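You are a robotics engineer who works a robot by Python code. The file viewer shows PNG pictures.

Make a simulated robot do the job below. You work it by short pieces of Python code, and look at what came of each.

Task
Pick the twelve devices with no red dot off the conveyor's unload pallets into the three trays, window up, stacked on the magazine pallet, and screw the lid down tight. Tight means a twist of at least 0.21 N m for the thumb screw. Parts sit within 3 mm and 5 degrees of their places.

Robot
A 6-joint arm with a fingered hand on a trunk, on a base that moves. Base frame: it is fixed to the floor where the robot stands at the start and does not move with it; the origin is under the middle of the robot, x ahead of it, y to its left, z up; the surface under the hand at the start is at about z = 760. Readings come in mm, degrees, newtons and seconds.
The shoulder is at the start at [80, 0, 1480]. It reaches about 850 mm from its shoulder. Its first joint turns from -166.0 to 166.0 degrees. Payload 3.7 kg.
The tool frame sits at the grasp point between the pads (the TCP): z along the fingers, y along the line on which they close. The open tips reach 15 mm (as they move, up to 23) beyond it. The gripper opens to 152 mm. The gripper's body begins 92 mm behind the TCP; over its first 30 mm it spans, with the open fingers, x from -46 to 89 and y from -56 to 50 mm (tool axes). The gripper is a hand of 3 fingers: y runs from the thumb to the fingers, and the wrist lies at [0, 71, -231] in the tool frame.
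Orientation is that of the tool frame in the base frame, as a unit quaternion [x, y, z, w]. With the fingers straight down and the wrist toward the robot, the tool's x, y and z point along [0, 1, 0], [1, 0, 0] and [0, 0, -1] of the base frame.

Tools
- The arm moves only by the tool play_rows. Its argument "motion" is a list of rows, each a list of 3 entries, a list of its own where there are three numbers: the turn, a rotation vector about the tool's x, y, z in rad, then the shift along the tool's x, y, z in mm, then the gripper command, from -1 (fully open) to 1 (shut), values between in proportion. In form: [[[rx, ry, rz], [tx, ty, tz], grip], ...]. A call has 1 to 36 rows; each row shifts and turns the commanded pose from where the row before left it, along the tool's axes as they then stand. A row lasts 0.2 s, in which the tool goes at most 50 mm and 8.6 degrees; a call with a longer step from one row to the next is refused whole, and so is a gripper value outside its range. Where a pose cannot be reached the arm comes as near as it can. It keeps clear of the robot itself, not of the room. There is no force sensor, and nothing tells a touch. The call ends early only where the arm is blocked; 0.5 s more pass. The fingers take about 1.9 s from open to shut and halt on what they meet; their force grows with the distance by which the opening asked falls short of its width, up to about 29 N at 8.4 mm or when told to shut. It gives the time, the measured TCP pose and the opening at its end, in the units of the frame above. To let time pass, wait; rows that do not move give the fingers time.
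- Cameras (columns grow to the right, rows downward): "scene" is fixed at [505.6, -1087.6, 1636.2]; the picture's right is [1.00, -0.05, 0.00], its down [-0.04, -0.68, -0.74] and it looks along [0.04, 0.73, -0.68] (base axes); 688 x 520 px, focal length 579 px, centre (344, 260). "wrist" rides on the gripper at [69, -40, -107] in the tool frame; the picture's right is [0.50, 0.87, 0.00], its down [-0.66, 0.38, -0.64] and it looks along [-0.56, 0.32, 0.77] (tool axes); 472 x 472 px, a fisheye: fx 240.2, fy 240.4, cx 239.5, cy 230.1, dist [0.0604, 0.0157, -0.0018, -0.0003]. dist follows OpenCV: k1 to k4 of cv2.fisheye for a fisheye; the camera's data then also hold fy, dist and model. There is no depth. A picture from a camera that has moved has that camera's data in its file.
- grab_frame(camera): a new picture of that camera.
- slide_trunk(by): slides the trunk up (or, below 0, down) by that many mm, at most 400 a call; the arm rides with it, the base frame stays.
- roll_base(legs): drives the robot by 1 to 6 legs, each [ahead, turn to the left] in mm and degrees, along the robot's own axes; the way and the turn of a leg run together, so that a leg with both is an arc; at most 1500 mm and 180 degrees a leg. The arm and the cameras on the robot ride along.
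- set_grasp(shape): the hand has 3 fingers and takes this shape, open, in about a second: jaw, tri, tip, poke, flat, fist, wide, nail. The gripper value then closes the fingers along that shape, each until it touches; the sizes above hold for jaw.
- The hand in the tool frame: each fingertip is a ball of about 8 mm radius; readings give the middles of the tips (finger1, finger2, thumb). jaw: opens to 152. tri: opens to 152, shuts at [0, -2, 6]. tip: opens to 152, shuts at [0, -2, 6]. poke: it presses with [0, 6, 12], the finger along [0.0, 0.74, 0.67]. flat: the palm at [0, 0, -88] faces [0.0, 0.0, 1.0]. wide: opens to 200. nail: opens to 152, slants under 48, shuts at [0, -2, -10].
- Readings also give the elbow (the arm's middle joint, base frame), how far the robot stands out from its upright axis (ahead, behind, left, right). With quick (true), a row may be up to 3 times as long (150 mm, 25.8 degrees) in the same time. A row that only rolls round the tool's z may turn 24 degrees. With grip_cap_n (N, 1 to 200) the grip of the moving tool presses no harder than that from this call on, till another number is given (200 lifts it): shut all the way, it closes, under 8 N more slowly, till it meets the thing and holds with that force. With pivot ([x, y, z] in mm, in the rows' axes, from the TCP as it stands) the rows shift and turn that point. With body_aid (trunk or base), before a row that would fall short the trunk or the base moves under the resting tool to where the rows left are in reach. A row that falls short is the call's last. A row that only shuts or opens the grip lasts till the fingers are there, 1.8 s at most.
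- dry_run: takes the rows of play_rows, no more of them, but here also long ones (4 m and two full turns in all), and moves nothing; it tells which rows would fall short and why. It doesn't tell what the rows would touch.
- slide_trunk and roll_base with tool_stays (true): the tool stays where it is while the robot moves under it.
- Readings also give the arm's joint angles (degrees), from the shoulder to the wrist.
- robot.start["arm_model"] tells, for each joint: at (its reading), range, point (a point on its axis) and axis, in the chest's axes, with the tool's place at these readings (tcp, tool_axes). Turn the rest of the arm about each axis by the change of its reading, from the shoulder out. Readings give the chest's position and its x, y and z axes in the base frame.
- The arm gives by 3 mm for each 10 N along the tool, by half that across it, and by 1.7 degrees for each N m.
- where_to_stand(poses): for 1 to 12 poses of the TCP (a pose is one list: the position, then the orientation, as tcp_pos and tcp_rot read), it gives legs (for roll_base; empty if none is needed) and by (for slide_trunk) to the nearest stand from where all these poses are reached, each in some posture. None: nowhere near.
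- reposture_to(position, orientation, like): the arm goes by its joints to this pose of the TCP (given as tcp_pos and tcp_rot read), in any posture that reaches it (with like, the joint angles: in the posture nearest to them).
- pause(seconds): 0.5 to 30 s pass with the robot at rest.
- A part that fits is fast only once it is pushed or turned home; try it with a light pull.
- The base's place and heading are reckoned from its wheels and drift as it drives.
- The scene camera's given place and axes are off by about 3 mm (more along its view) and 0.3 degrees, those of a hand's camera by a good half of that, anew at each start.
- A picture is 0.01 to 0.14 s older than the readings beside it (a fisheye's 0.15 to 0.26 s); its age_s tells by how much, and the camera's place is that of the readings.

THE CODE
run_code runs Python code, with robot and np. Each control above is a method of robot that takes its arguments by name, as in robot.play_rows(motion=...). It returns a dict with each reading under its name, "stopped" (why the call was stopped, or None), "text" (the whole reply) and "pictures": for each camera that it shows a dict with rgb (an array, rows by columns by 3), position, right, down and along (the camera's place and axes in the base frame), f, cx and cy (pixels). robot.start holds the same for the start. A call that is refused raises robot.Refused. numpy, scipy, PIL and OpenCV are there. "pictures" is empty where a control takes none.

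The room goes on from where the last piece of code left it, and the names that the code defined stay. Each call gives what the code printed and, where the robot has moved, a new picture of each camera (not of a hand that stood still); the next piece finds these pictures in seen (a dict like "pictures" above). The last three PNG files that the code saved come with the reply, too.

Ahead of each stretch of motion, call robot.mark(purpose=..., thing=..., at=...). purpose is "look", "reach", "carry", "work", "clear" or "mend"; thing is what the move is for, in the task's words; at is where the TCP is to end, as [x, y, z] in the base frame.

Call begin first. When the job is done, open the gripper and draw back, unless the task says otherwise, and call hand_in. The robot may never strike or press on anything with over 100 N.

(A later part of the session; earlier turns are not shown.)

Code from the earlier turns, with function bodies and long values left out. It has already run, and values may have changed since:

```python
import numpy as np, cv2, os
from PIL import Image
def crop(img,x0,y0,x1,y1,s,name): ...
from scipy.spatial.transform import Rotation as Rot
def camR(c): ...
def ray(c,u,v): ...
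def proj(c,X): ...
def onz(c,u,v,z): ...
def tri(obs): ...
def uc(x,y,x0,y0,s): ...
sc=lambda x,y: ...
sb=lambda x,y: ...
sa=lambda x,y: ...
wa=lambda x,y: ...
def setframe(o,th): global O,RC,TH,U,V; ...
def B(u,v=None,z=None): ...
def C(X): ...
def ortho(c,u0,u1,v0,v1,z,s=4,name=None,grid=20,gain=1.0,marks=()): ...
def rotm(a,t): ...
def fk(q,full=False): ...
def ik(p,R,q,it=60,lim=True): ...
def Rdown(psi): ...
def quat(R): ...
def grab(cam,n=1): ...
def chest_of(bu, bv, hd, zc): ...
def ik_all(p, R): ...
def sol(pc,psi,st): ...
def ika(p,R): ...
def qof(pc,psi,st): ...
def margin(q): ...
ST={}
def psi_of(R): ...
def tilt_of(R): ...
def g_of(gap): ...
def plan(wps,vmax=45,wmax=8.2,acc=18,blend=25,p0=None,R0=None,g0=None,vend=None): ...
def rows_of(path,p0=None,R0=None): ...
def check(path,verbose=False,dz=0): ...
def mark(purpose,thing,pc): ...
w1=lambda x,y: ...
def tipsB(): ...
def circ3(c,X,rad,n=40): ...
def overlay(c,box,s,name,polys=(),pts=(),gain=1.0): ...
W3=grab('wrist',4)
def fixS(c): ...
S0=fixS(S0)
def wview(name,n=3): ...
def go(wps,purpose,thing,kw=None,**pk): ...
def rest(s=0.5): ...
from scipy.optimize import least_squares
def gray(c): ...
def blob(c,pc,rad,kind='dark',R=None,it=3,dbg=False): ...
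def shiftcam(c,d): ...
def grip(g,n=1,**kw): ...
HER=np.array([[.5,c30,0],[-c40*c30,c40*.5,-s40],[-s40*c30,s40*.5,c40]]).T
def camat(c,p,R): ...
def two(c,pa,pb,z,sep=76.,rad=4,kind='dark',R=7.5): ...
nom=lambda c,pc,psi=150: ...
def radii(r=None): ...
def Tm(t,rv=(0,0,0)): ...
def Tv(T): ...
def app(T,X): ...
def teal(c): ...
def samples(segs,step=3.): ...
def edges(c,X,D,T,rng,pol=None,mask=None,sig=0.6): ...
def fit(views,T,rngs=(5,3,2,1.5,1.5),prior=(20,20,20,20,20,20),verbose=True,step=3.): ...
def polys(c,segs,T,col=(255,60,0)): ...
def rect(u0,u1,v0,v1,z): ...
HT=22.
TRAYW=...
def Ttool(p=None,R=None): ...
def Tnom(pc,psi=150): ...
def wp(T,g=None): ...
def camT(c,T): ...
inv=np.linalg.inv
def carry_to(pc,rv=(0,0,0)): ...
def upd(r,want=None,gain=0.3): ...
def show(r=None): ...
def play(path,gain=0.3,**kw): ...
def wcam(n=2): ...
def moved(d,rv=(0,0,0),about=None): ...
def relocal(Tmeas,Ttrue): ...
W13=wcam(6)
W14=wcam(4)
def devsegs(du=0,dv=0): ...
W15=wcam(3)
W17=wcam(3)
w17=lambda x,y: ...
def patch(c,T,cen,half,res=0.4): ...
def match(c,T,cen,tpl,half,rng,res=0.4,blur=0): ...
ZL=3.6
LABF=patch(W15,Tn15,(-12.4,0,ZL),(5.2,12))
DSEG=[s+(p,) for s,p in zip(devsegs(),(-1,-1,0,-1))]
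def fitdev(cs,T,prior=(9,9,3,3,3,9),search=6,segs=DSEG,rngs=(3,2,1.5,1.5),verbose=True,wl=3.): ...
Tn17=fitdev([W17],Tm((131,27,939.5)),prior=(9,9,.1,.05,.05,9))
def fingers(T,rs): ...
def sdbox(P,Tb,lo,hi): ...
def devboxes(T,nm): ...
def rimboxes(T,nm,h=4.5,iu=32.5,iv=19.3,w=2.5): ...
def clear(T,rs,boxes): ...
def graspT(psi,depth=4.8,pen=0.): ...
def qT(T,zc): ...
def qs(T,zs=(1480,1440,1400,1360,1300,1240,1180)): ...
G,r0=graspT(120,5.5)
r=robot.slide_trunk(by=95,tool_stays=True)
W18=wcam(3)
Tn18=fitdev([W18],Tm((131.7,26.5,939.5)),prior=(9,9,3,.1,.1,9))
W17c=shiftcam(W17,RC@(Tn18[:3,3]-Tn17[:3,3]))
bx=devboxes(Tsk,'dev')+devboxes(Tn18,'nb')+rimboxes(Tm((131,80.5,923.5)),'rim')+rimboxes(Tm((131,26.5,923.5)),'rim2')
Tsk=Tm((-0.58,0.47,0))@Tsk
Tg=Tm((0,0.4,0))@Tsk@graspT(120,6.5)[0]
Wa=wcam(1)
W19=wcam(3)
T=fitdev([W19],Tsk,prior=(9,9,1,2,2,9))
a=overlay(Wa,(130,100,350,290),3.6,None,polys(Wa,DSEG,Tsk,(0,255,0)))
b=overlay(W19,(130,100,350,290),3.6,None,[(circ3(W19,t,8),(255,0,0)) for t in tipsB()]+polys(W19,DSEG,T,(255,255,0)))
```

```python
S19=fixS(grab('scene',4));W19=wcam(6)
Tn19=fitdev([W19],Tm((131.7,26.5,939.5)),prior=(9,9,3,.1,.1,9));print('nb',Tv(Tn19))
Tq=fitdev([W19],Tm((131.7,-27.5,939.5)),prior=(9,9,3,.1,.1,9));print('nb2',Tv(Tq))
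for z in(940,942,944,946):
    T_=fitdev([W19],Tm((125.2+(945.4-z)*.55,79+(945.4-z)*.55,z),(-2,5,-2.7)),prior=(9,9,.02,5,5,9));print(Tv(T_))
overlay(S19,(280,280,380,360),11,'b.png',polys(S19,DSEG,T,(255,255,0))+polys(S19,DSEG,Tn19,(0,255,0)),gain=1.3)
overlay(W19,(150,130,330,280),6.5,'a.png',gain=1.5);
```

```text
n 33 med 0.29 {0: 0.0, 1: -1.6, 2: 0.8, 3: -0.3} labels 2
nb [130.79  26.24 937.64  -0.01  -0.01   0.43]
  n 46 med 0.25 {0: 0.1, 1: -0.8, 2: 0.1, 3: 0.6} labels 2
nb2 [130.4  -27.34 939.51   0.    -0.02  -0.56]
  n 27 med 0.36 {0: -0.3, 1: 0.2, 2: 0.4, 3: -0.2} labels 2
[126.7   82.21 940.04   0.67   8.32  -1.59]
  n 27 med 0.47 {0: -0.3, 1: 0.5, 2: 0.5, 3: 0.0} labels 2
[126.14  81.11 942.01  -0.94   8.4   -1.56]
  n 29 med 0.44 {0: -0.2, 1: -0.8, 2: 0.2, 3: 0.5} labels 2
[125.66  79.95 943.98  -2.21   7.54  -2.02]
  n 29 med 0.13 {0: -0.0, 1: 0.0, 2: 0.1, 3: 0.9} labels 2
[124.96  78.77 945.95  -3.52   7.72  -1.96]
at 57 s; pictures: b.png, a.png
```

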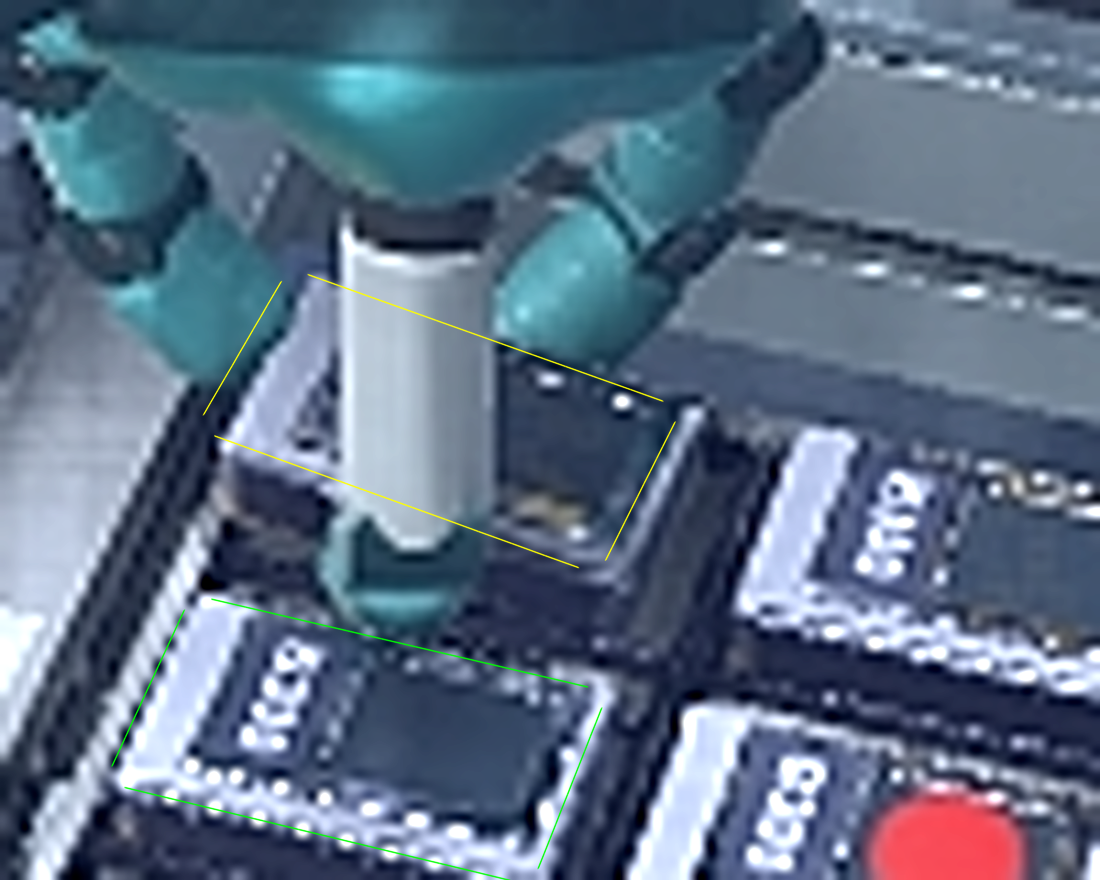

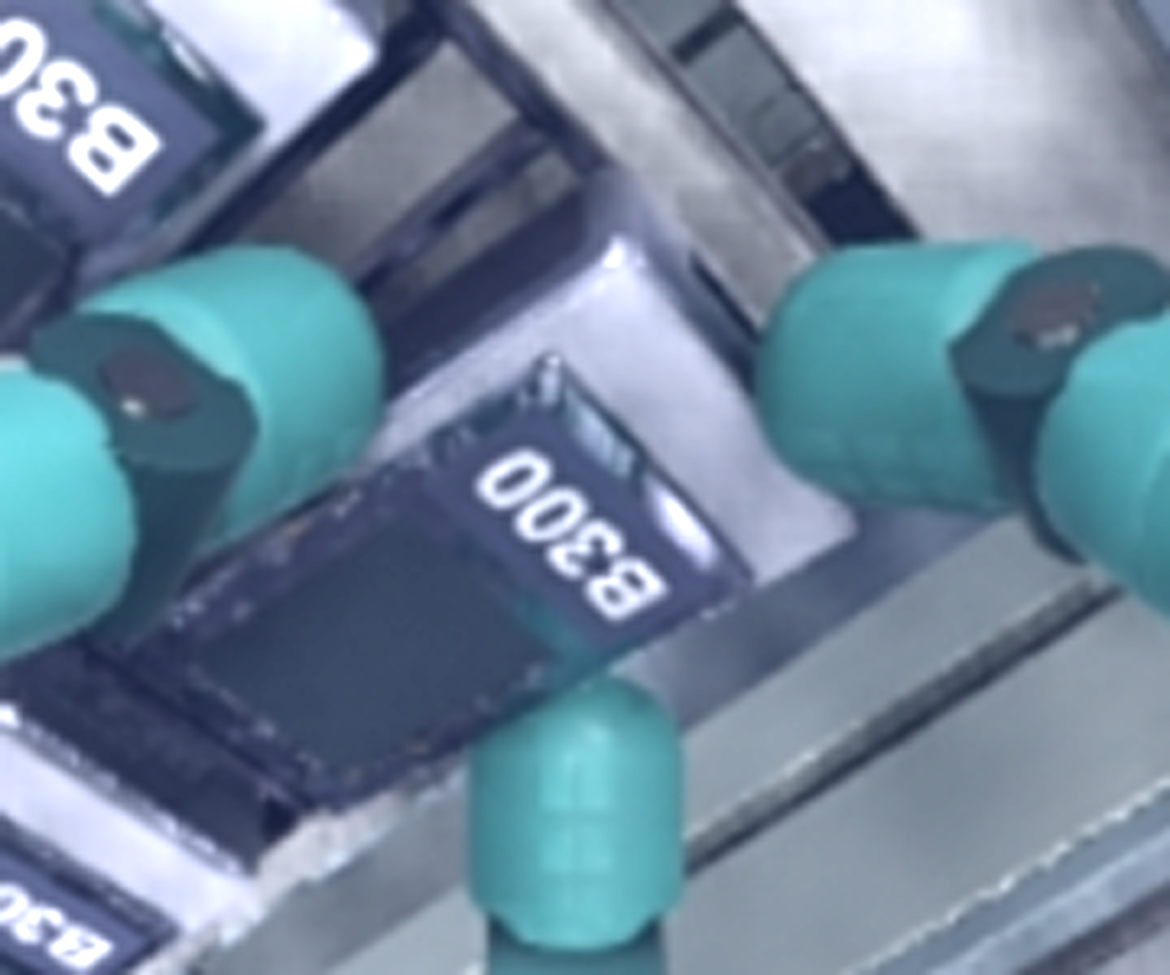

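```python
mark('mend','device',C(ST['p']))
grip(g_of(48.5),1)
Tg=Tm((131+2.6,80.9,939.8+1.5))@graspT(120,4.8)[0]
go([wp(Tg)],'mend','device',vmax=12,acc=6,vend=5,kw=dict(gain=0))
rest()
W20=wcam(4);S20=fixS(grab('scene',2))
Tn=fitdev([W20],Tm((131,26.5,939.5)),prior=(9,9,3,.1,.1,9));print('nb',Tv(Tn))
T=fitdev([W20],Tm((131,80.7,939.8)),prior=(9,9,.1,.1,.1,9));print(Tv(T))
overlay(W20,(130,60,350,290),5,'a.png',[(circ3(W20,t,8),(255,0,0)) for t in tipsB()]+polys(W20,DSEG,T,(255,255,0)),gain=1.2)
overlay(S20,(280,280,380,360),11,'b.png',polys(S20,DSEG,T,(255,255,0))+polys(S20,DSEG,Tn,(0,255,0)),gain=1.3);
```

```text
t 58.3  tcp [116.33  85.35 947.7 ] est [116.55  84.57 946.51] psi 109.9 tilt [-4.91  3.45] gap 46.5 r [29.8 30.4 30.2] tz [6.3 4.9 5.5] chest 1480.7
margins [18, 22, 24]
t 59.4  tcp [124.76  81.19 944.5 ] est [124.39  80.9  942.5 ] psi 120.0 tilt [-0.1   0.21] gap 47.2 r [32.1 31.3 30.2] tz [6.  4.6 5.5] chest 1480.7
  err [0.37 0.29 2.  ]
t 59.9  tcp [124.7   81.06 944.3 ] est [124.39  80.9  942.5 ] psi 120.0 tilt [-0.1   0.21] gap 47.8 r [32.1 31.3 30.2] tz [6.  4.6 5.5] chest 1480.7
  n 43 med 0.74 {0: 0.4, 1: -1.2, 2: 1.1, 3: -0.2} labels 2
nb [130.38  26.05 938.72  -0.01  -0.04   0.85]
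  n 35 med 0.39 {0: -0.1, 1: -0.6, 2: 0.6, 3: 0.2} labels 2
[130.59  78.75 939.8   -0.01  -0.01  -0.14]
at 60 s; pictures: scene, wrist, a.png, b.png
```

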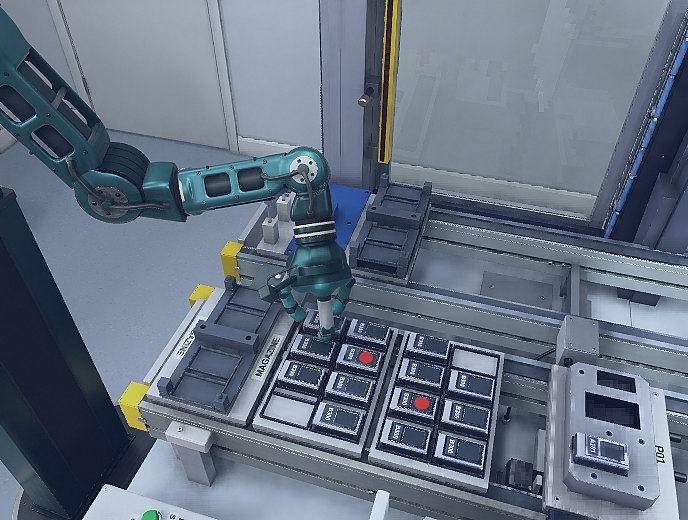

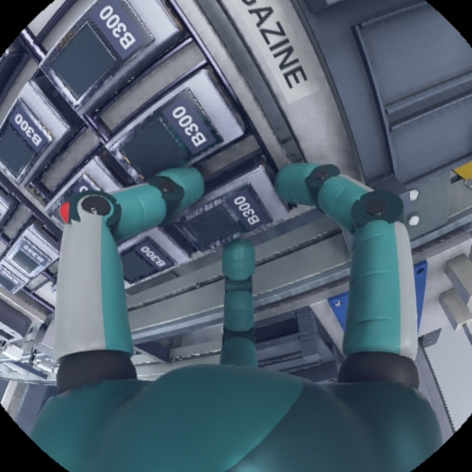

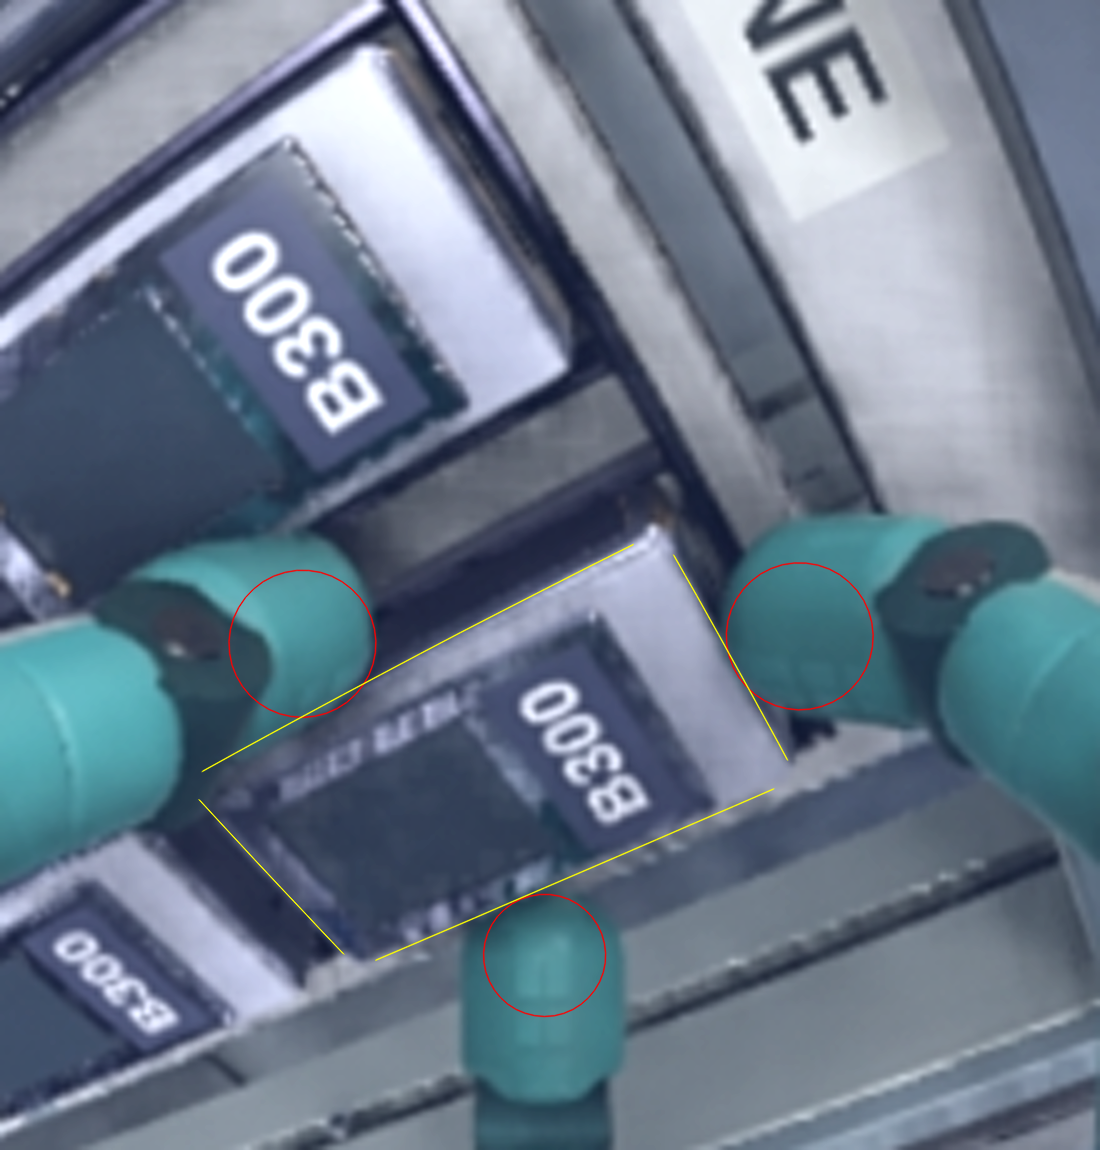

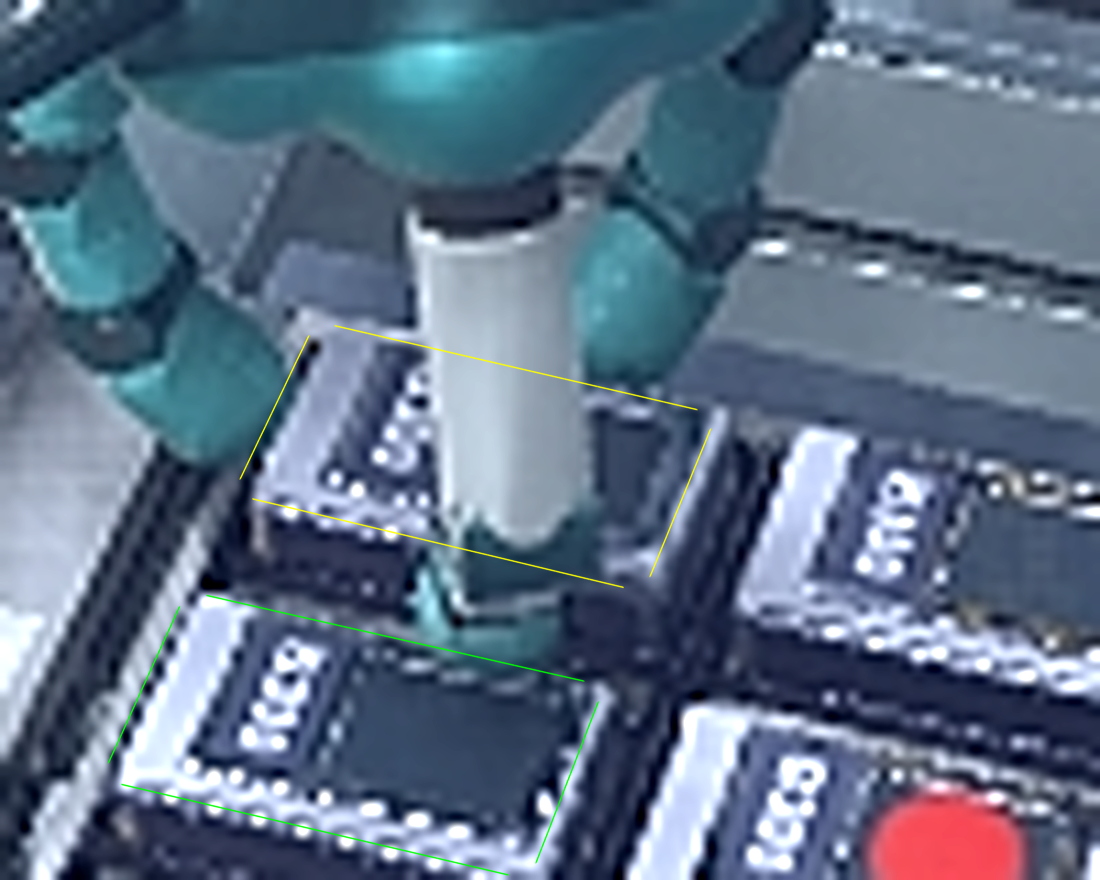

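```python
def xfcam(c,T):  # apply conv-frame transform T to a camera
    c=dict(c);c['position']=B(app(T,C(c['position'])));M=RC@T[:3,:3]@RC.T@camR(c);c['right'],c['down'],c['along']=M.T;return c
ZT=939.3
DEV={(i,j):np.array([u,v]) for i,u in enumerate((131.7,204,298,370)) for j,v in enumerate((-81,-27,27,81)) if (i,j) not in((0,0),(3,3))}
def labels(c,ids,pos,thr=0.8,rng=4):
    out={};cz=C(c['position'])
    for k in ids:
        X=np.r_[pos[k],ZT];L=X+(-12.4,0,ZL);p=proj(c,B(L));D=np.linalg.norm(L-cz)
        if not(12<p[0]<c['rgb'].shape[1]-12 and 12<p[1]<c['rgb'].shape[0]-12):continue
        bl=max(0.3,0.55*D/c['f']*np.sqrt(D/(cz[2]-L[2])))
        px,s_,d=match(c,Tm(X),(-12.4,0,ZL),LABF,(5.2,12),rng,blur=bl)
        if s_>thr and abs(d).max()<rng-.3:out[k]=(px,s_)
    return out
VW={'W3':W3,'W13':W13,'W14':W14,'W15':W15,'W17':W17,'W18':W18,'W20':W20,'S':S0}
ids=[k for k in DEV if k!=(0,3)]
LO={n:labels(c,ids,DEV) for n,c in VW.items()}
for n in LO:print(n,{k:round(float(v[1]),2) for k,v in LO[n].items()})
PALF=[((79,-100,0),(79,100,0)),((-79,-100,0),(-79,-50,0)),((64,-45,0),(74,-45,0)),((60,45,0),(74,45,0)),((64,114,0),(77,114,0)),((64,-114,0),(77,-114,0))]
Xp,Dp,Ip=samples(PALF,5)
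names=list(VW);EO={}
for n,c in VW.items():
    e,nn,ok,st,_=edges(c,Xp,Dp,Tm((0,0,922.5)),2.5);ok&=st>10;EO[n]=(Xp[ok]+(0,0,922.5),e[ok],nn[ok])
def cpert(c,x):
    cz=C(c['position']);return xfcam(c,Tm(cz+x[:3])@Tm((0,0,0),x[3:])@Tm(-cz))
def resb(x):
    r=[];pos={k:x[6*len(names)+2*i:][:2] for i,k in enumerate(ids)};zl=x[-1]
    for a,n in enumerate(names):
        xx=x[6*a:6*a+6];c=cpert(VW[n],xx);r+=[xx/np.array([3,3,3,.25,.25,.25])*.3]
        for k,(px,s_) in LO[n].items():r.append(proj(c,B(pos[k][0]-12.4,pos[k][1],zl))-px)
        X,e,nn=EO[n];r.append(.35*((proj(c,B(X))-e)*nn).sum(1))
    r.append(np.concatenate([(pos[k]-DEV[k])*[.05,.4] for k in ids]))
    return np.concatenate(r)
x0=np.r_[np.zeros(6*len(names)),np.concatenate([DEV[k] for k in ids]),ZT+ZL]
so=least_squares(resb,x0,loss='soft_l1',f_scale=.3);x=so.x
for a,n in enumerate(names):print(n,x[6*a:6*a+6])
for i,k in enumerate(ids):print(k,x[6*len(names)+2*i:][:2])
print('label z',x[-1],'med',np.median(abs(so.fun)))
```

```text
W3 {(0, 1): 0.95, (0, 2): 0.91, (1, 0): 0.95, (1, 1): 0.96, (1, 2): 0.95, (1, 3): 0.93, (2, 0): 0.85, (2, 1): 0.95, (2, 2): 0.91, (2, 3): 0.93, (3, 1): 0.94, (3, 2): 0.94}
W13 {(0, 1): 0.97, (1, 2): 0.95, (1, 3): 0.95}
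W14 {(0, 2): 0.97, (1, 1): 0.97, (1, 2): 0.96, (2, 2): 0.97, (2, 3): 0.95}
W15 {(0, 2): 0.98, (1, 1): 0.87, (1, 2): 0.97, (2, 3): 0.95}
W17 {(0, 2): 0.98, (1, 1): 0.98, (1, 2): 0.98, (2, 2): 0.97, (2, 3): 0.96}
W18 {(0, 1): 0.97, (0, 2): 0.97, (1, 1): 0.97, (1, 3): 0.95}
W20 {(0, 1): 0.92, (0, 2): 0.98, (1, 1): 0.97, (1, 3): 0.95, (2, 2): 0.94}
S {(0, 1): 0.92, (0, 2): 0.91, (1, 0): 0.81, (1, 1): 0.9, (1, 2): 0.91, (1, 3): 0.91, (2, 0): 0.81, (2, 1): 0.86, (2, 2): 0.91, (2, 3): 0.9, (3, 0): 0.83, (3, 1): 0.84, (3, 2): 0.9}
W3 [-0.51  0.29 -0.02  0.08 -0.04 -0.1 ]
W13 [ 0.02 -0.69 -0.45  0.21  0.01 -0.04]
W14 [ 0.45 -1.49 -0.32  0.09 -0.03 -0.02]
W15 [ 0.52 -0.94  0.56  0.01 -0.13 -0.06]
W17 [ 0.03 -0.49  0.08  0.09 -0.04 -0.05]
W18 [ 0.59 -0.08 -0.79  0.07 -0.06 -0.04]
W20 [ 1.28  0.59  2.97 -0.01  0.59 -0.12]
S [-0.41 -0.67  1.73 -0.03  0.02 -0.06]
(0, 1) [131.65 -27.12]
(0, 2) [131.74  26.32]
(1, 0) [204.84 -81.05]
(1, 1) [204.91 -26.99]
(1, 2) [204.9   27.01]
(1, 3) [204.71  81.22]
(2, 0) [299.92 -80.97]
(2, 1) [299.87 -27.  ]
(2, 2) [299.77  27.16]
(2, 3) [299.87  81.03]
(3, 0) [373.09 -81.01]
(3, 1) [372.93 -27.08]
(3, 2) [372.84  27.  ]
label z 943.1186171587076 med 0.043506719544268435
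at 60 s; pictures: none, as the robot has not moved
```

```python
for i,k in enumerate(ids):DEV[k]=x[6*len(names)+2*i:][:2].copy()
ZLAB=943.1;ZT=ZLAB-ZL
SCORR=x[6*names.index('S'):][:6].copy()
def scam(n=2): return cpert(fixS(grab('scene',n)),SCORR)
HEp=np.array([69.66,-39.35,-107.2])+3.8*HER[:,2];print(HEp)
STATIC=set(ids)
def localize(c,skip=(),setest=True,extra=(),ptilt=.15):
    obs=labels(c,[k for k in STATIC if k not in skip],DEV,rng=6)
    pts=[(np.r_[DEV[k][0]-12.4,DEV[k][1],ZLAB],px) for k,(px,s_) in obs.items()]+list(extra)
    def res(x):
        cc=cpert(c,x);return np.concatenate([(proj(cc,B(X))-px)/.15 for X,px in pts]+[x/np.array([3,3,2.5,ptilt,ptilt,.3])])
    so=least_squares(res,np.zeros(6),loss='soft_l1',f_scale=1.5);x=so.x;cc=cpert(c,x)
    sd=np.sqrt(np.diag(np.linalg.inv(so.jac.T@so.jac)))
    R=camR(cc)@HER.T;p=np.array(cc['position'])-R@HEp
    print('  loc',sorted(obs),'corr',x,'sd',sd[:3],'res %.2f'%(.15*np.abs(so.fun[:-6]).max() if pts else 0),'| tool',C(p),'reading-tool',RC.T@(ST['pm']-p))
    if setest:ST['p'],ST['R']=p,R
    return cc
W20=localize(W20)
T=fitdev([W20],Tm((131.7,80,ZT)),prior=(9,9,.05,.05,.05,9));print(Tv(T))
def scene_boxes(tgt=None,Tt=None):
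    bx=[]
    for k in DEV:
        Tk=Tt if k==tgt else Tm((*DEV[k],ZT))
        if k==tgt or k in STATIC:bx+=devboxes(Tk,'dev' if k==tgt else str(k))
        bx+=rimboxes(Tm((*DEV[k],922.5)),'rim')
    return bx
print(clear(Ttool(),radii()[0],scene_boxes((0,3),T)))
for dv in(0.5,1,1.5):print(dv,clear(Tm((T[0,3],T[1,3]+dv,ZT))@graspT(120,5)[0],radii()[0],scene_boxes((0,3),T)))
```

```text
[  67.54  -38.13 -104.29]
  loc [(0, 1), (0, 2), (1, 1), (1, 3), (2, 2)] corr [ 1.48  0.16  1.04  0.2   0.14 -0.17] sd [0.12 0.22 0.18] res 0.09 | tool [124.6   79.19 946.59] reading-tool [ 0.1   1.86 -2.29]
  n 31 med 0.36 {0: -0.2, 1: -1.3, 2: 0.4, 3: 0.2} labels 2
[132.25  79.91 939.5   -0.    -0.    -0.26]
[{'dev': 0.8}, {'dev': 0.7, 'devcap': 3.9}, {'(0, 2)': 0.0, '(0, 2)cap': 1.0, 'dev': 1.1, 'devcap': 4.4}]
0.5 [{'rim': 1.5, 'dev': 2.3}, {'rim': 0.9, 'dev': 1.8}, {'rim': 1.0, '(0, 2)': -2.0, '(0, 2)cap': -1.1, 'dev': -0.2, 'devcap': 4.2}]
1 [{'rim': 1.5, 'dev': 2.3}, {'rim': 1.1, 'dev': 2.3}, {'rim': 0.7, '(0, 2)': -1.6, '(0, 2)cap': -0.7, 'dev': -0.7, 'devcap': 3.7}]
1.5 [{'rim': 1.5, 'dev': 2.3}, {'rim': 1.4, 'dev': 2.8}, {'rim': 0.5, '(0, 2)': -1.2, '(0, 2)cap': -0.2, 'dev': -1.2, 'devcap': 3.3}]
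at 60 s; pictures: none, as the robot has not moved
```

```python
Tg=Tm((T[0,3],T[1,3]+1.2,ZT))@graspT(120,4.6)[0]
go([wp(Tm((0,0,4))@Tg),wp(Tg)],'mend','device',vmax=3,acc=3,blend=1,vend=2,kw=dict(gain=0))
rest()
Wa=localize(wcam(2))
Ta=fitdev([Wa],T,prior=(9,9,.05,.05,.05,9));print(Tv(Ta),'nb',Tv(fitdev([Wa],Tm((*DEV[0,2],ZT)),prior=(9,9,.05,.05,.05,9))))
print(clear(Ttool(),radii()[0],scene_boxes((0,3),Ta)))
overlay(Wa,(130,60,350,290),5,'a.png',[(circ3(Wa,t,8),(255,0,0)) for t in tipsB()]+polys(Wa,DSEG,Ta,(255,255,0)),gain=1.2);
```

```text
margins [24, 24, 24]
t 60.8  tcp [122.8   82.18 939.6 ] est [123.05  81.11 940.9 ] psi 120.4 tilt [-0.06 -0.41] gap 47.6 r [28.8 31.3 28.6] tz [4.7 4.6 5.7] chest 1480.9
  err [-0.24  1.06 -1.3 ]
t 61.3  tcp [122.8   82.18 939.5 ] est [123.05  81.11 940.9 ] psi 120.6 tilt [-0.27 -0.51] gap 49.5 r [28.8 31.3 29.9] tz [4.7 4.6 5.2] chest 1480.8
  loc [(0, 1), (0, 2), (1, 1), (1, 3), (2, 2)] corr [-0.23 -1.14  1.75 -0.25  0.23  0.35] sd [0.11 0.22 0.18] res 0.12 | tool [121.98  79.75 942.2 ] reading-tool [ 0.82  2.43 -2.7 ]
  n 33 med 0.36 {0: -0.4, 1: -1.1, 2: 0.2, 3: 0.0} labels 2
  n 39 med 0.50 {0: 0.3, 1: -1.0, 2: 1.1, 3: -0.2} labels 2
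[132.32  80.1  939.5   -0.    -0.    -0.1 ] nb [131.68  26.47 939.5   -0.    -0.01   0.77]
[{'rim': 2.0, 'dev': 0.2}, {'rim': 1.9, 'dev': 1.0}, {'rim': 2.7, '(0, 2)': -1.3, '(0, 2)cap': -0.4, 'dev': 0.4, 'devcap': 4.1}]
at 61 s; pictures: scene, wrist, a.png
```

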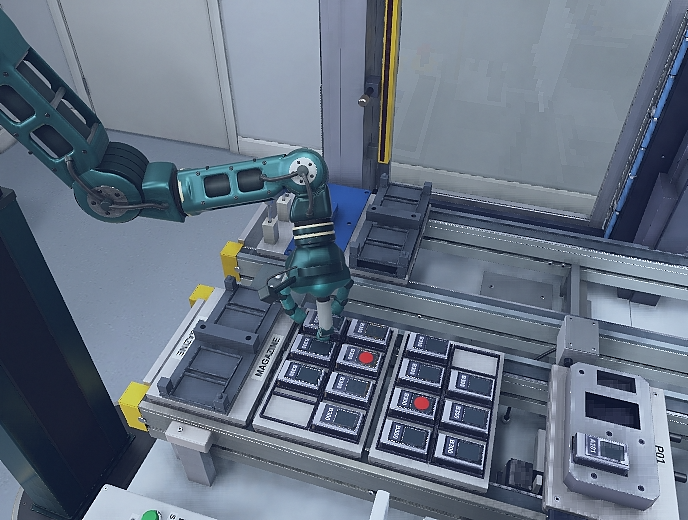

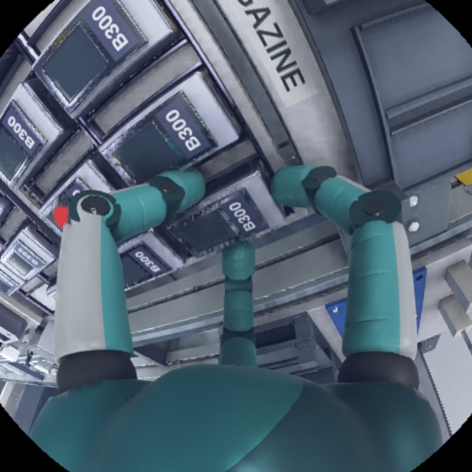

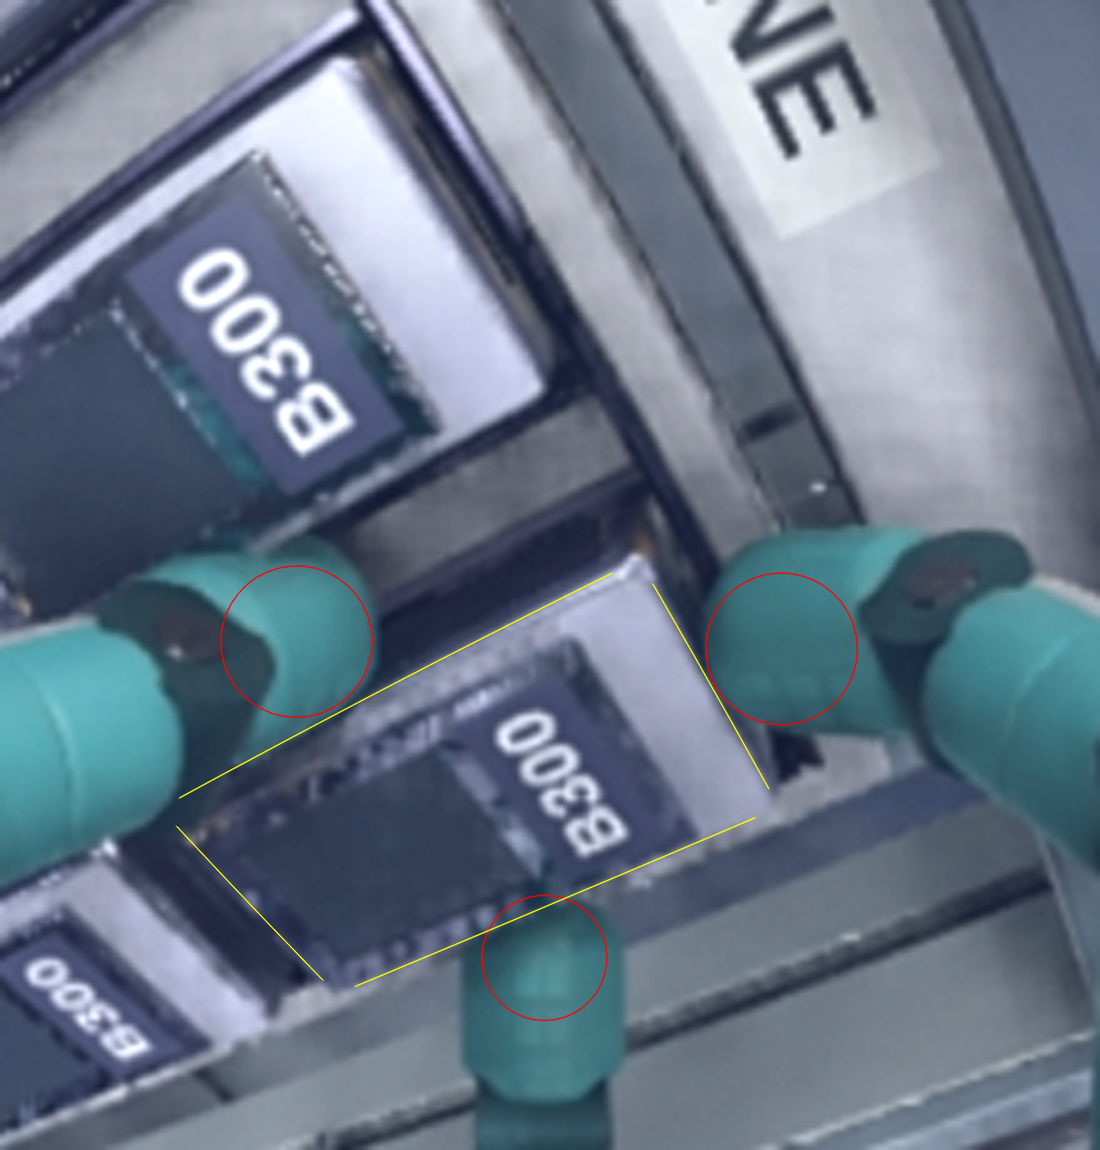

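```python
mark('mend','device',C(ST['p']))
grip(g_of(34),2,grip_cap_n=10)
rest()
Wb=localize(wcam(2))
Tb=fitdev([Wb],Ta,prior=(9,9,.05,.05,.05,9));print(Tv(Tb))
print(clear(Ttool(),radii()[0],scene_boxes((0,3),Tb)))
go([wp(moved(np.array([0.5,1.0,9.])))],'carry','device',vmax=3,acc=2,vend=3,kw=dict(gain=0))
rest()
Wc=localize(wcam(2))
Tc=fitdev([Wc],Tm((0.5,1,8))@Tb,prior=(9,9,2,2,2,9));print(Tv(Tc))
a=overlay(Wb,(130,100,350,290),3.6,None,polys(Wb,DSEG,Tb,(0,255,0)))
b=overlay(Wc,(130,100,350,290),3.6,None,[(circ3(Wc,t,8),(255,0,0)) for t in tipsB()]+polys(Wb,DSEG,Tb,(0,255,0)))
Image.fromarray(np.hstack([a,b])).save('a.png')
```

```text
t 62.2  tcp [122.75  82.9  940.1 ] est [121.98  79.75 942.2 ] psi 120.7 tilt [ 0.15 -0.31] gap 45.0 r [30.2 28.8 29. ] tz [5.1 6.  5.5] chest 1479.7
t 62.7  tcp [123.15  84.43 940.1 ] est [121.98  79.75 942.2 ] psi 120.4 tilt [-0.01 -0.26] gap 44.7 r [28.5 28.8 26.2] tz [5.5 6.  4.4] chest 1479.7
  loc [(0, 1), (0, 2), (1, 1), (1, 3), (2, 2)] corr [ 0.58  1.16 -0.09  0.07 -0.12  0.03] sd [0.11 0.19 0.17] res 0.08 | tool [122.75  81.05 942.27] reading-tool [ 0.4   3.38 -2.17]
  n 24 med 0.51 {0: -0.5, 2: 0.7, 3: -0.0} labels 2
[131.44  82.28 939.51  -0.    -0.    -0.45]
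[{'rim': 1.6, 'dev': -1.8}, {'rim': 1.7, 'dev': -2.0, 'devcap': 1.9}, {'rim': 1.3, '(0, 2)': 2.2, '(0, 2)cap': 3.0, 'dev': -2.0, 'devcap': 1.8}]
margins [24, 24, 23, 23]
t 64.0  tcp [123.28  83.2  947.  ] est [123.25  82.05 951.27] psi 120.3 tilt [ 0.15 -0.31] gap 42.1 r [26.9 28.3 26.2] tz [5.2 6.1 4.4] chest 1479.5
  err [ 0.03  1.15 -4.27]
t 64.5  tcp [123.18  83.48 947.  ] est [123.25  82.05 951.27] psi 120.3 tilt [ 0.15 -0.31] gap 42.0 r [26.9 28.3 26.2] tz [5.2 6.1 4.4] chest 1479.5
  loc [(0, 1), (0, 2), (1, 1), (1, 3), (2, 2)] corr [ 0.09 -1.16 -2.86 -0.05 -0.01 -0.15] sd [0.12 0.2  0.18] res 0.07 | tool [123.52  80.7  948.35] reading-tool [-0.35  2.78 -1.35]
  n 28 med 0.37 {0: -0.3, 1: -0.2, 2: 0.1, 3: 0.5} labels 2
[132.29  80.21 947.95  -1.78  -0.36  -0.84]
at 65 s; pictures: scene, wrist, a.png
```

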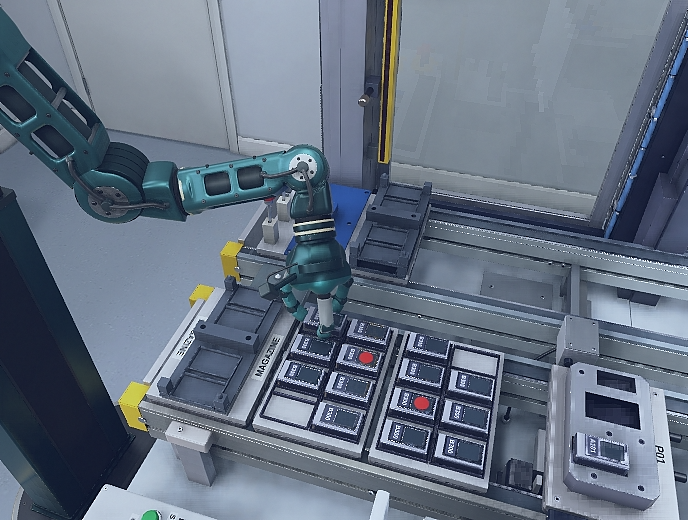

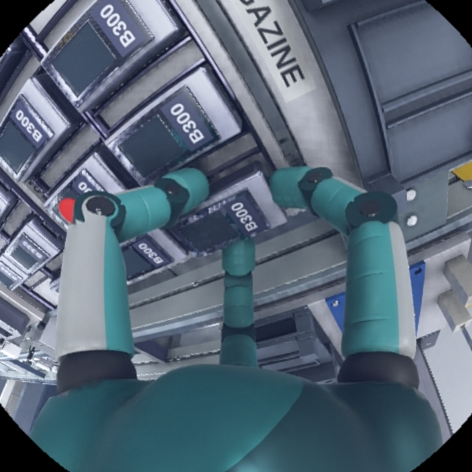

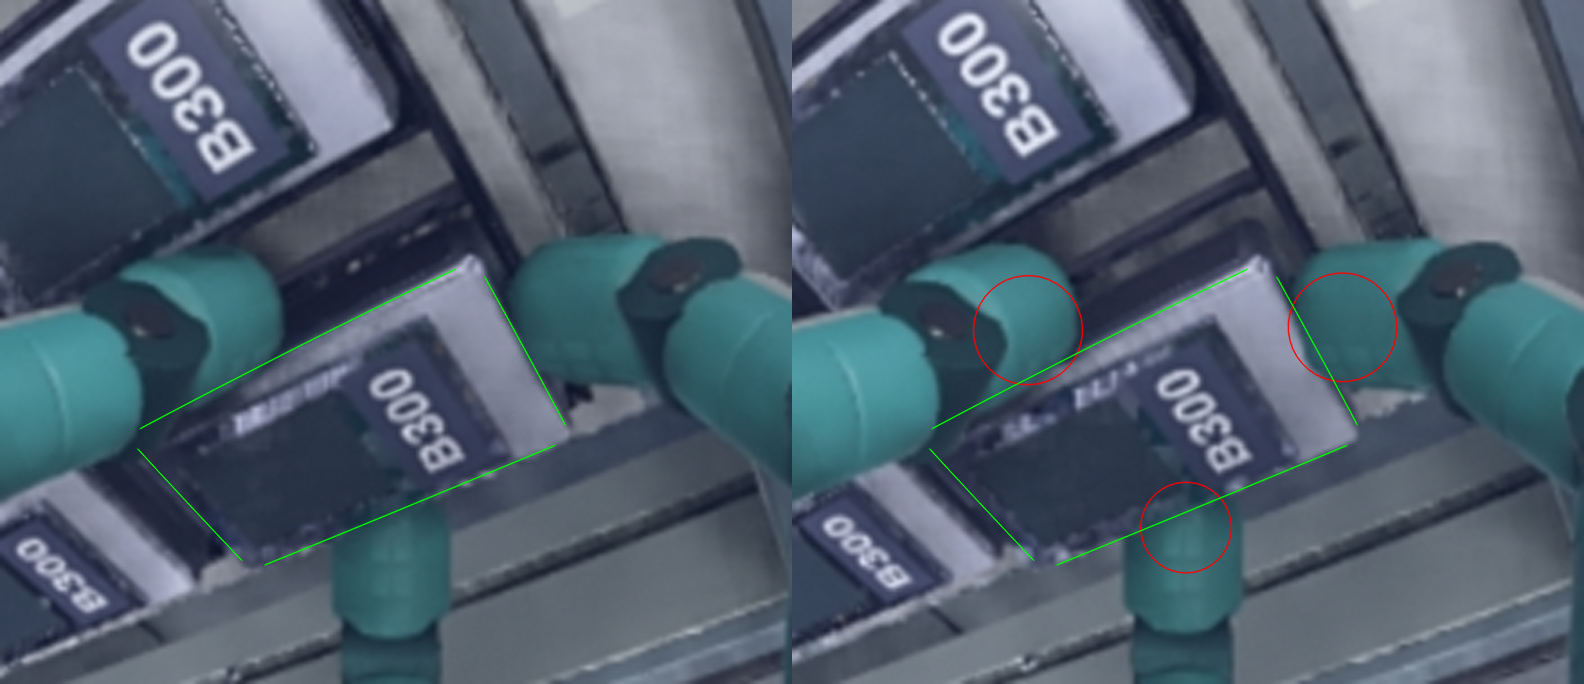

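```python
Tc=fitdev([Wc],Ttool()@inv(Ttool(np.array(Wb['position'])-camR(Wb)@HER.T@HEp,camR(Wb)@HER.T))@Tb,prior=(9,9,.3,.5,.5,9));print(Tv(Tc))
HOLD=inv(Ttool())@Tc
DH=17.0
ZF=[936.5,962.5,988.5]
PK={'A':44.,'B':94.,'C':-44.,'D':-94.}
def seatT(k,v,th,lift=0.,du=0.,dv=0.,yaw=0.):
    """device pose with its outer bottom edge on the tray floor, inner side raised by th"""
    s=np.sign(v);piv=np.array([du,v+dv+s*17.8,ZF[k]+lift])
    return Tm(piv,(0,0,yaw))@Tm((0,0,0),(-s*th,0,0))@Tm((0,-s*17.8,DH))
def trayboxes(Tt):
    bx=[('bar',Tt,(-50,-11,0),(50,11,22)),('floor',Tt,(-52,-115,-4),(52,115,0))]
    bx+=[('post',Tt,(a*45-7,b*108-7,0),(a*45+7,b*108+7,22)) for a in(-1,1) for b in(-1,1)]+[('pin',Tt,(a*44.5-3,-a*108-3,22),(a*44.5+3,-a*108+3,29)) for a in(-1,1)]
    for v in PK.values():bx+=rimboxes(Tt@Tm((0,v,0)),'rim',h=3.5)
    return bx
rs=radii()[0]
for th in(5,7,9):
    Tl=seatT(0,44,th,dv=.4)@inv(HOLD);print(th,clear(Tl,rs,trayboxes(Tm((0,0,ZF[0])))),clear(Tl,31,trayboxes(Tm((0,0,ZF[0])))))
Tpre=seatT(0,44,7,8,dv=.4)@inv(HOLD)
go([wp(moved(np.array([0,0,26.]))),wp(Tm((0,0,14))@Tpre),wp(Tpre)],'carry','device',vmax=32,acc=10,blend=18,vend=4,kw=dict(gain=0))
rest()
W21=localize(wcam(3))
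T21=fitdev([W21],Ttool()@HOLD,prior=(9,9,.3,.5,.5,9));print(Tv(T21),'wanted',Tv(seatT(0,44,7,8,dv=.4)))
POCK=sum([rect(-32.5,32.5,v-19.5,v+19.5,3.5) for v in PK.values()],[])
overlay(W21,(0,0,472,340),2.8,'a.png',polys(W21,TRAYW,Tm((0,0,ZF[0])))+polys(W21,POCK,Tm((0,0,ZF[0])),(0,255,0))+polys(W21,DSEG,T21,(255,255,0)),gain=1.3);
```

```text
n 24 med 0.37 {0: -0.4, 1: -0.6, 2: 0.0, 3: 0.1} labels 2
[132.89  81.66 945.65  -0.05   0.02  -0.38]
5 [{'rim': 3.9}, {'rim': 2.0}, {'bar': -0.4}] [{}, {'rim': 1.4}, {'bar': -3.6}]
7 [{}, {'rim': 1.6}, {'bar': 1.1}] [{}, {'floor': 4.5, 'rim': 1.0}, {'bar': -2.1}]
9 [{}, {'rim': 1.3}, {'bar': 2.6}] [{}, {'floor': 4.1, 'rim': 0.6}, {'bar': -0.7}]
margins [22, 19, 16, 14, 12, 10, 9, 10, 10]
t 66.8  tcp [-10.06  47.23 965.  ] est [ -9.36  45.92 966.35] psi 120.8 tilt [-0.06 -7.36] gap 42.7 r [27.7 26.9 26.2] tz [5.9 5.2 4.4] chest 1479.5
  err [-0.7   1.31 -1.35]
t 67.4  tcp [-10.    47.36 965.  ] est [ -9.36  45.92 966.35] psi 120.8 tilt [-0.06 -7.36] gap 42.8 r [27.7 26.4 26.2] tz [5.9 5.1 4.4] chest 1479.5
  loc [(0, 1), (1, 1), (2, 2), (3, 2)] corr [-1.46  0.35  1.01  0.03 -0.1  -0.23] sd [0.73 0.51 1.06] res 0.05 | tool [-10.41  46.17 967.45] reading-tool [ 0.41  1.19 -2.45]
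  n 22 med 0.45 {0: -0.8, 1: -1.0, 2: -0.2, 3: 0.1} labels 2
[ -1.13  46.81 964.81  -6.6   -0.08   0.23] wanted [  0.    46.6  963.54  -7.     0.     0.  ]
at 67 s; pictures: scene, wrist, a.png
```

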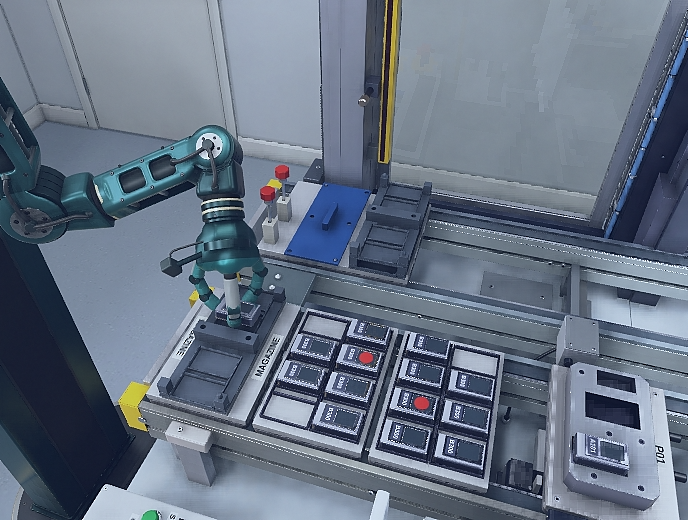

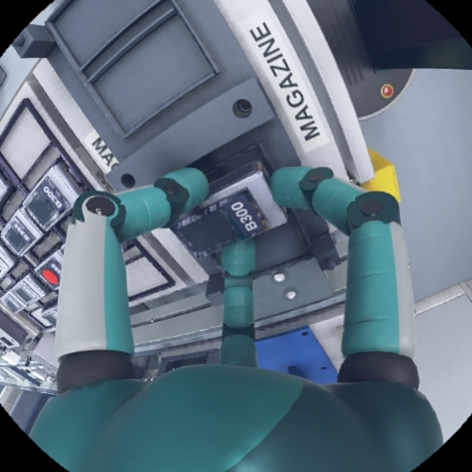

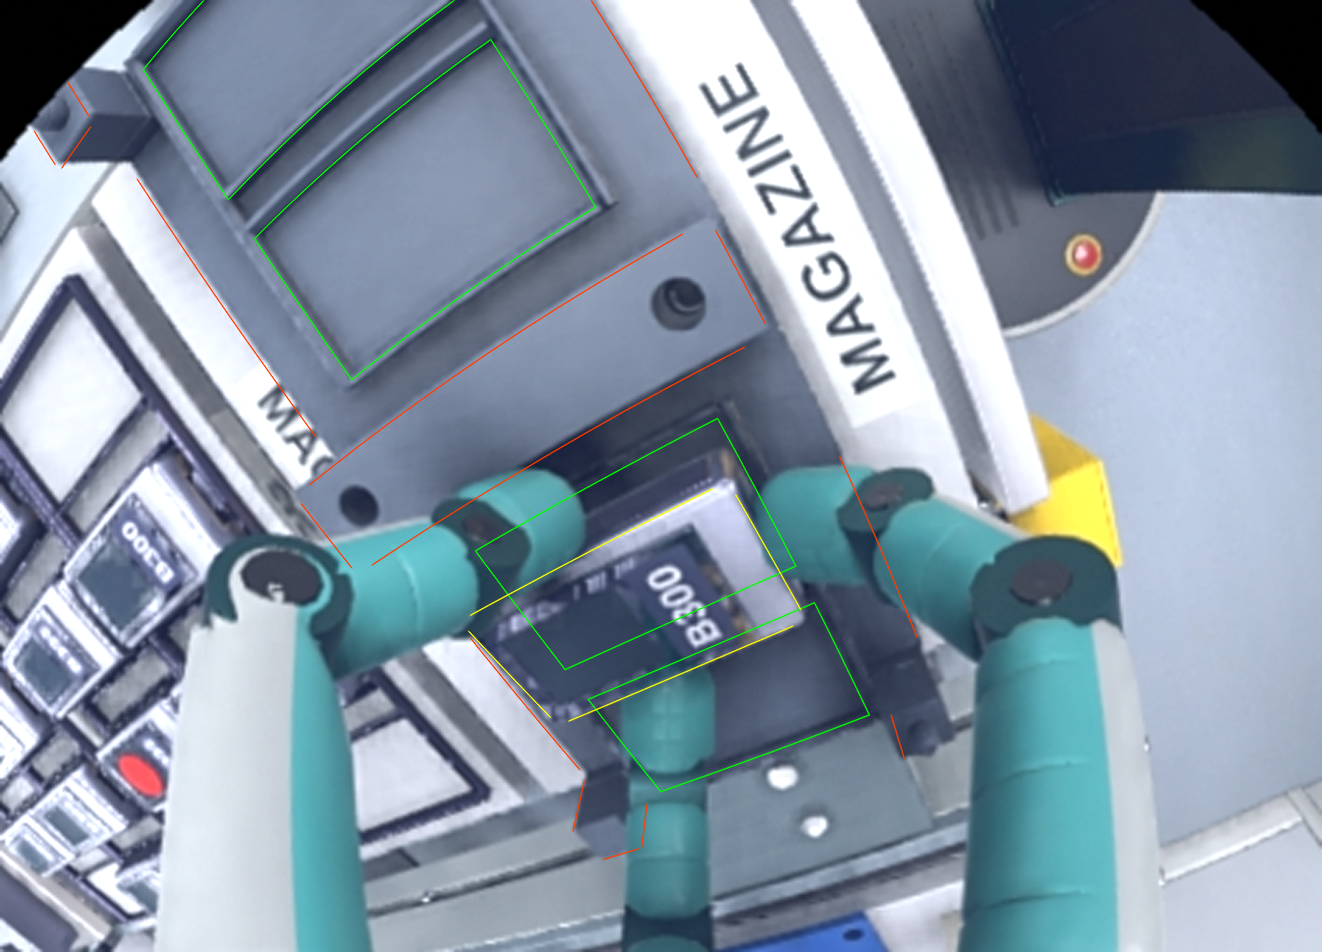

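```python
def hullmask(c,Ts,grow=2):
    m=np.zeros(c['rgb'].shape[:2],np.uint8)
    for T in Ts:
        P_=np.array([(a*31.5,b*18.3,z) for a in np.linspace(-1,1,5) for b in(-1,0,1) for z in(-DH,1)]+[(a,b*15,4) for a in(-23,30) for b in(-1,1)])
        cv2.fillConvexPoly(m,cv2.convexHull(np.round(proj(c,B(app(T,P_)))).astype(np.int32)),1)
    return cv2.dilate(m,np.ones((2*grow+1,)*2,np.uint8))>0
def handmask(c):
    m=np.zeros(c['rgb'].shape[:2],np.uint8);t=teal(c)
    cv2.fillPoly(m,[np.array([(45,185),(125,185),(140,250),(145,372),(335,372),(340,250),(345,185),(425,185),(440,472),(30,472)],np.int32)],1)
    cv2.fillPoly(m,[np.array([(140,260),(218,260),(218,362),(145,362)],np.int32),np.array([(258,260),(338,260),(338,362),(258,362)],np.int32),np.array([(135,185),(335,185),(340,260),(140,260)],np.int32)],0)
    t=cv2.morphologyEx(t.astype(np.uint8),cv2.MORPH_CLOSE,np.ones((25,25),np.uint8))>0
    yy,xx=np.mgrid[:472,:472];return (m>0)|t|(np.hypot(xx-239.5,yy-230)>262)|(yy>362)
TRAYE=[((s*52,a,0),(s*52,b,0)) for s in(-1,1) for a,b in((-98,-15),(15,98))]+[((-48,s*11,HT),(48,s*11,HT)) for s in(-1,1)]+[((s*50,-9,HT),(s*50,9,HT)) for s in(-1,1)]
def fittray(c,T,occl=(),prior=(3,3,3,.15,.15,1),segs=TRAYE,holes=True,zh=HT,verbose=True,hk='dark'):
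    msk=handmask(c)|hullmask(c,occl);X,D,I=samples(segs);T0=T.copy();x=np.zeros(6);prior=np.array(prior,float)
    def TT(x):
        A=T0.copy();A[:3,:3]=Rot.from_rotvec(np.radians(x[3:])).as_matrix()@T0[:3,:3];A[:3,3]+=x[:3];return A
    def free(P_):
        p=np.round(proj(c,B(P_))).astype(int);ins=(p>2).all(-1)&(p<469).all(-1);p=np.clip(p,0,471);return ins&~msk[p[...,1],p[...,0]]
    for rng in(4,2.5,1.5,1.5):
        e,n,ok,st,_=edges(c,X,D,TT(x),rng);ok&=free(app(TT(x),X));w=np.minimum(st/12,1)[ok];H=[]
        if holes:
            for s in(-1,1):
                h=np.array([s*38,0,zh]);a=np.linspace(0,6.3,12);ring=h+np.c_[5.5*np.cos(a),5.5*np.sin(a),0*a]
                if free(app(TT(x),ring)).all():H.append((h,blob(c,app(TT(x),h),4.2,hk,R=7)))
        def res(x):return np.concatenate([w*((proj(c,B(app(TT(x),X[ok])))-e[ok])*n[ok]).sum(1)]+[3*(proj(c,B(app(TT(x),h)))-px) for h,px in H]+[x/prior])
        so=least_squares(res,x,loss='soft_l1',f_scale=.4);x=so.x
    if verbose:
        r=((proj(c,B(app(TT(x),X[ok])))-e[ok])*n[ok]).sum(1)
        print('  tray n',ok.sum(),'med %.2f'%np.median(abs(r)),{int(i):round(float(np.median(r[I[ok]==i])),1) for i in np.unique(I[ok])},'holes',[np.round(proj(c,B(app(TT(x),h)))-px,1) for h,px in H],'->',Tv(TT(x)))
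    return TT(x)
Tt=fittray(W21,Tm((0,0,ZF[0])),[T21])
print('device in tray',Tv(inv(Tt)@T21))
cc=xfcam(W21,inv(Tt));a=ortho(cc,-60,60,-125,20,0,7,None,grid=10,gain=1.4);b=ortho(cc,-60,60,-125,20,3.5,7,None,grid=10,gain=1.4)
Image.fromarray(np.hstack([a,b])).save('a.png');print(C(cc['position']))
```

```text
tray n 110 med 0.13 {0: 0.3, 1: -0.0, 2: -0.0, 3: -0.0, 4: 0.1, 5: -0.2, 6: -0.4, 7: -0.4} holes [array([0.5, 0.1])] -> [ -0.74  -0.85 936.31  -0.03   0.01  -0.06]
device in tray [-0.45 47.65 28.52 -6.57 -0.09  0.29]
[-48.68  -6.64 142.96]
at 67 s; pictures: a.png
```

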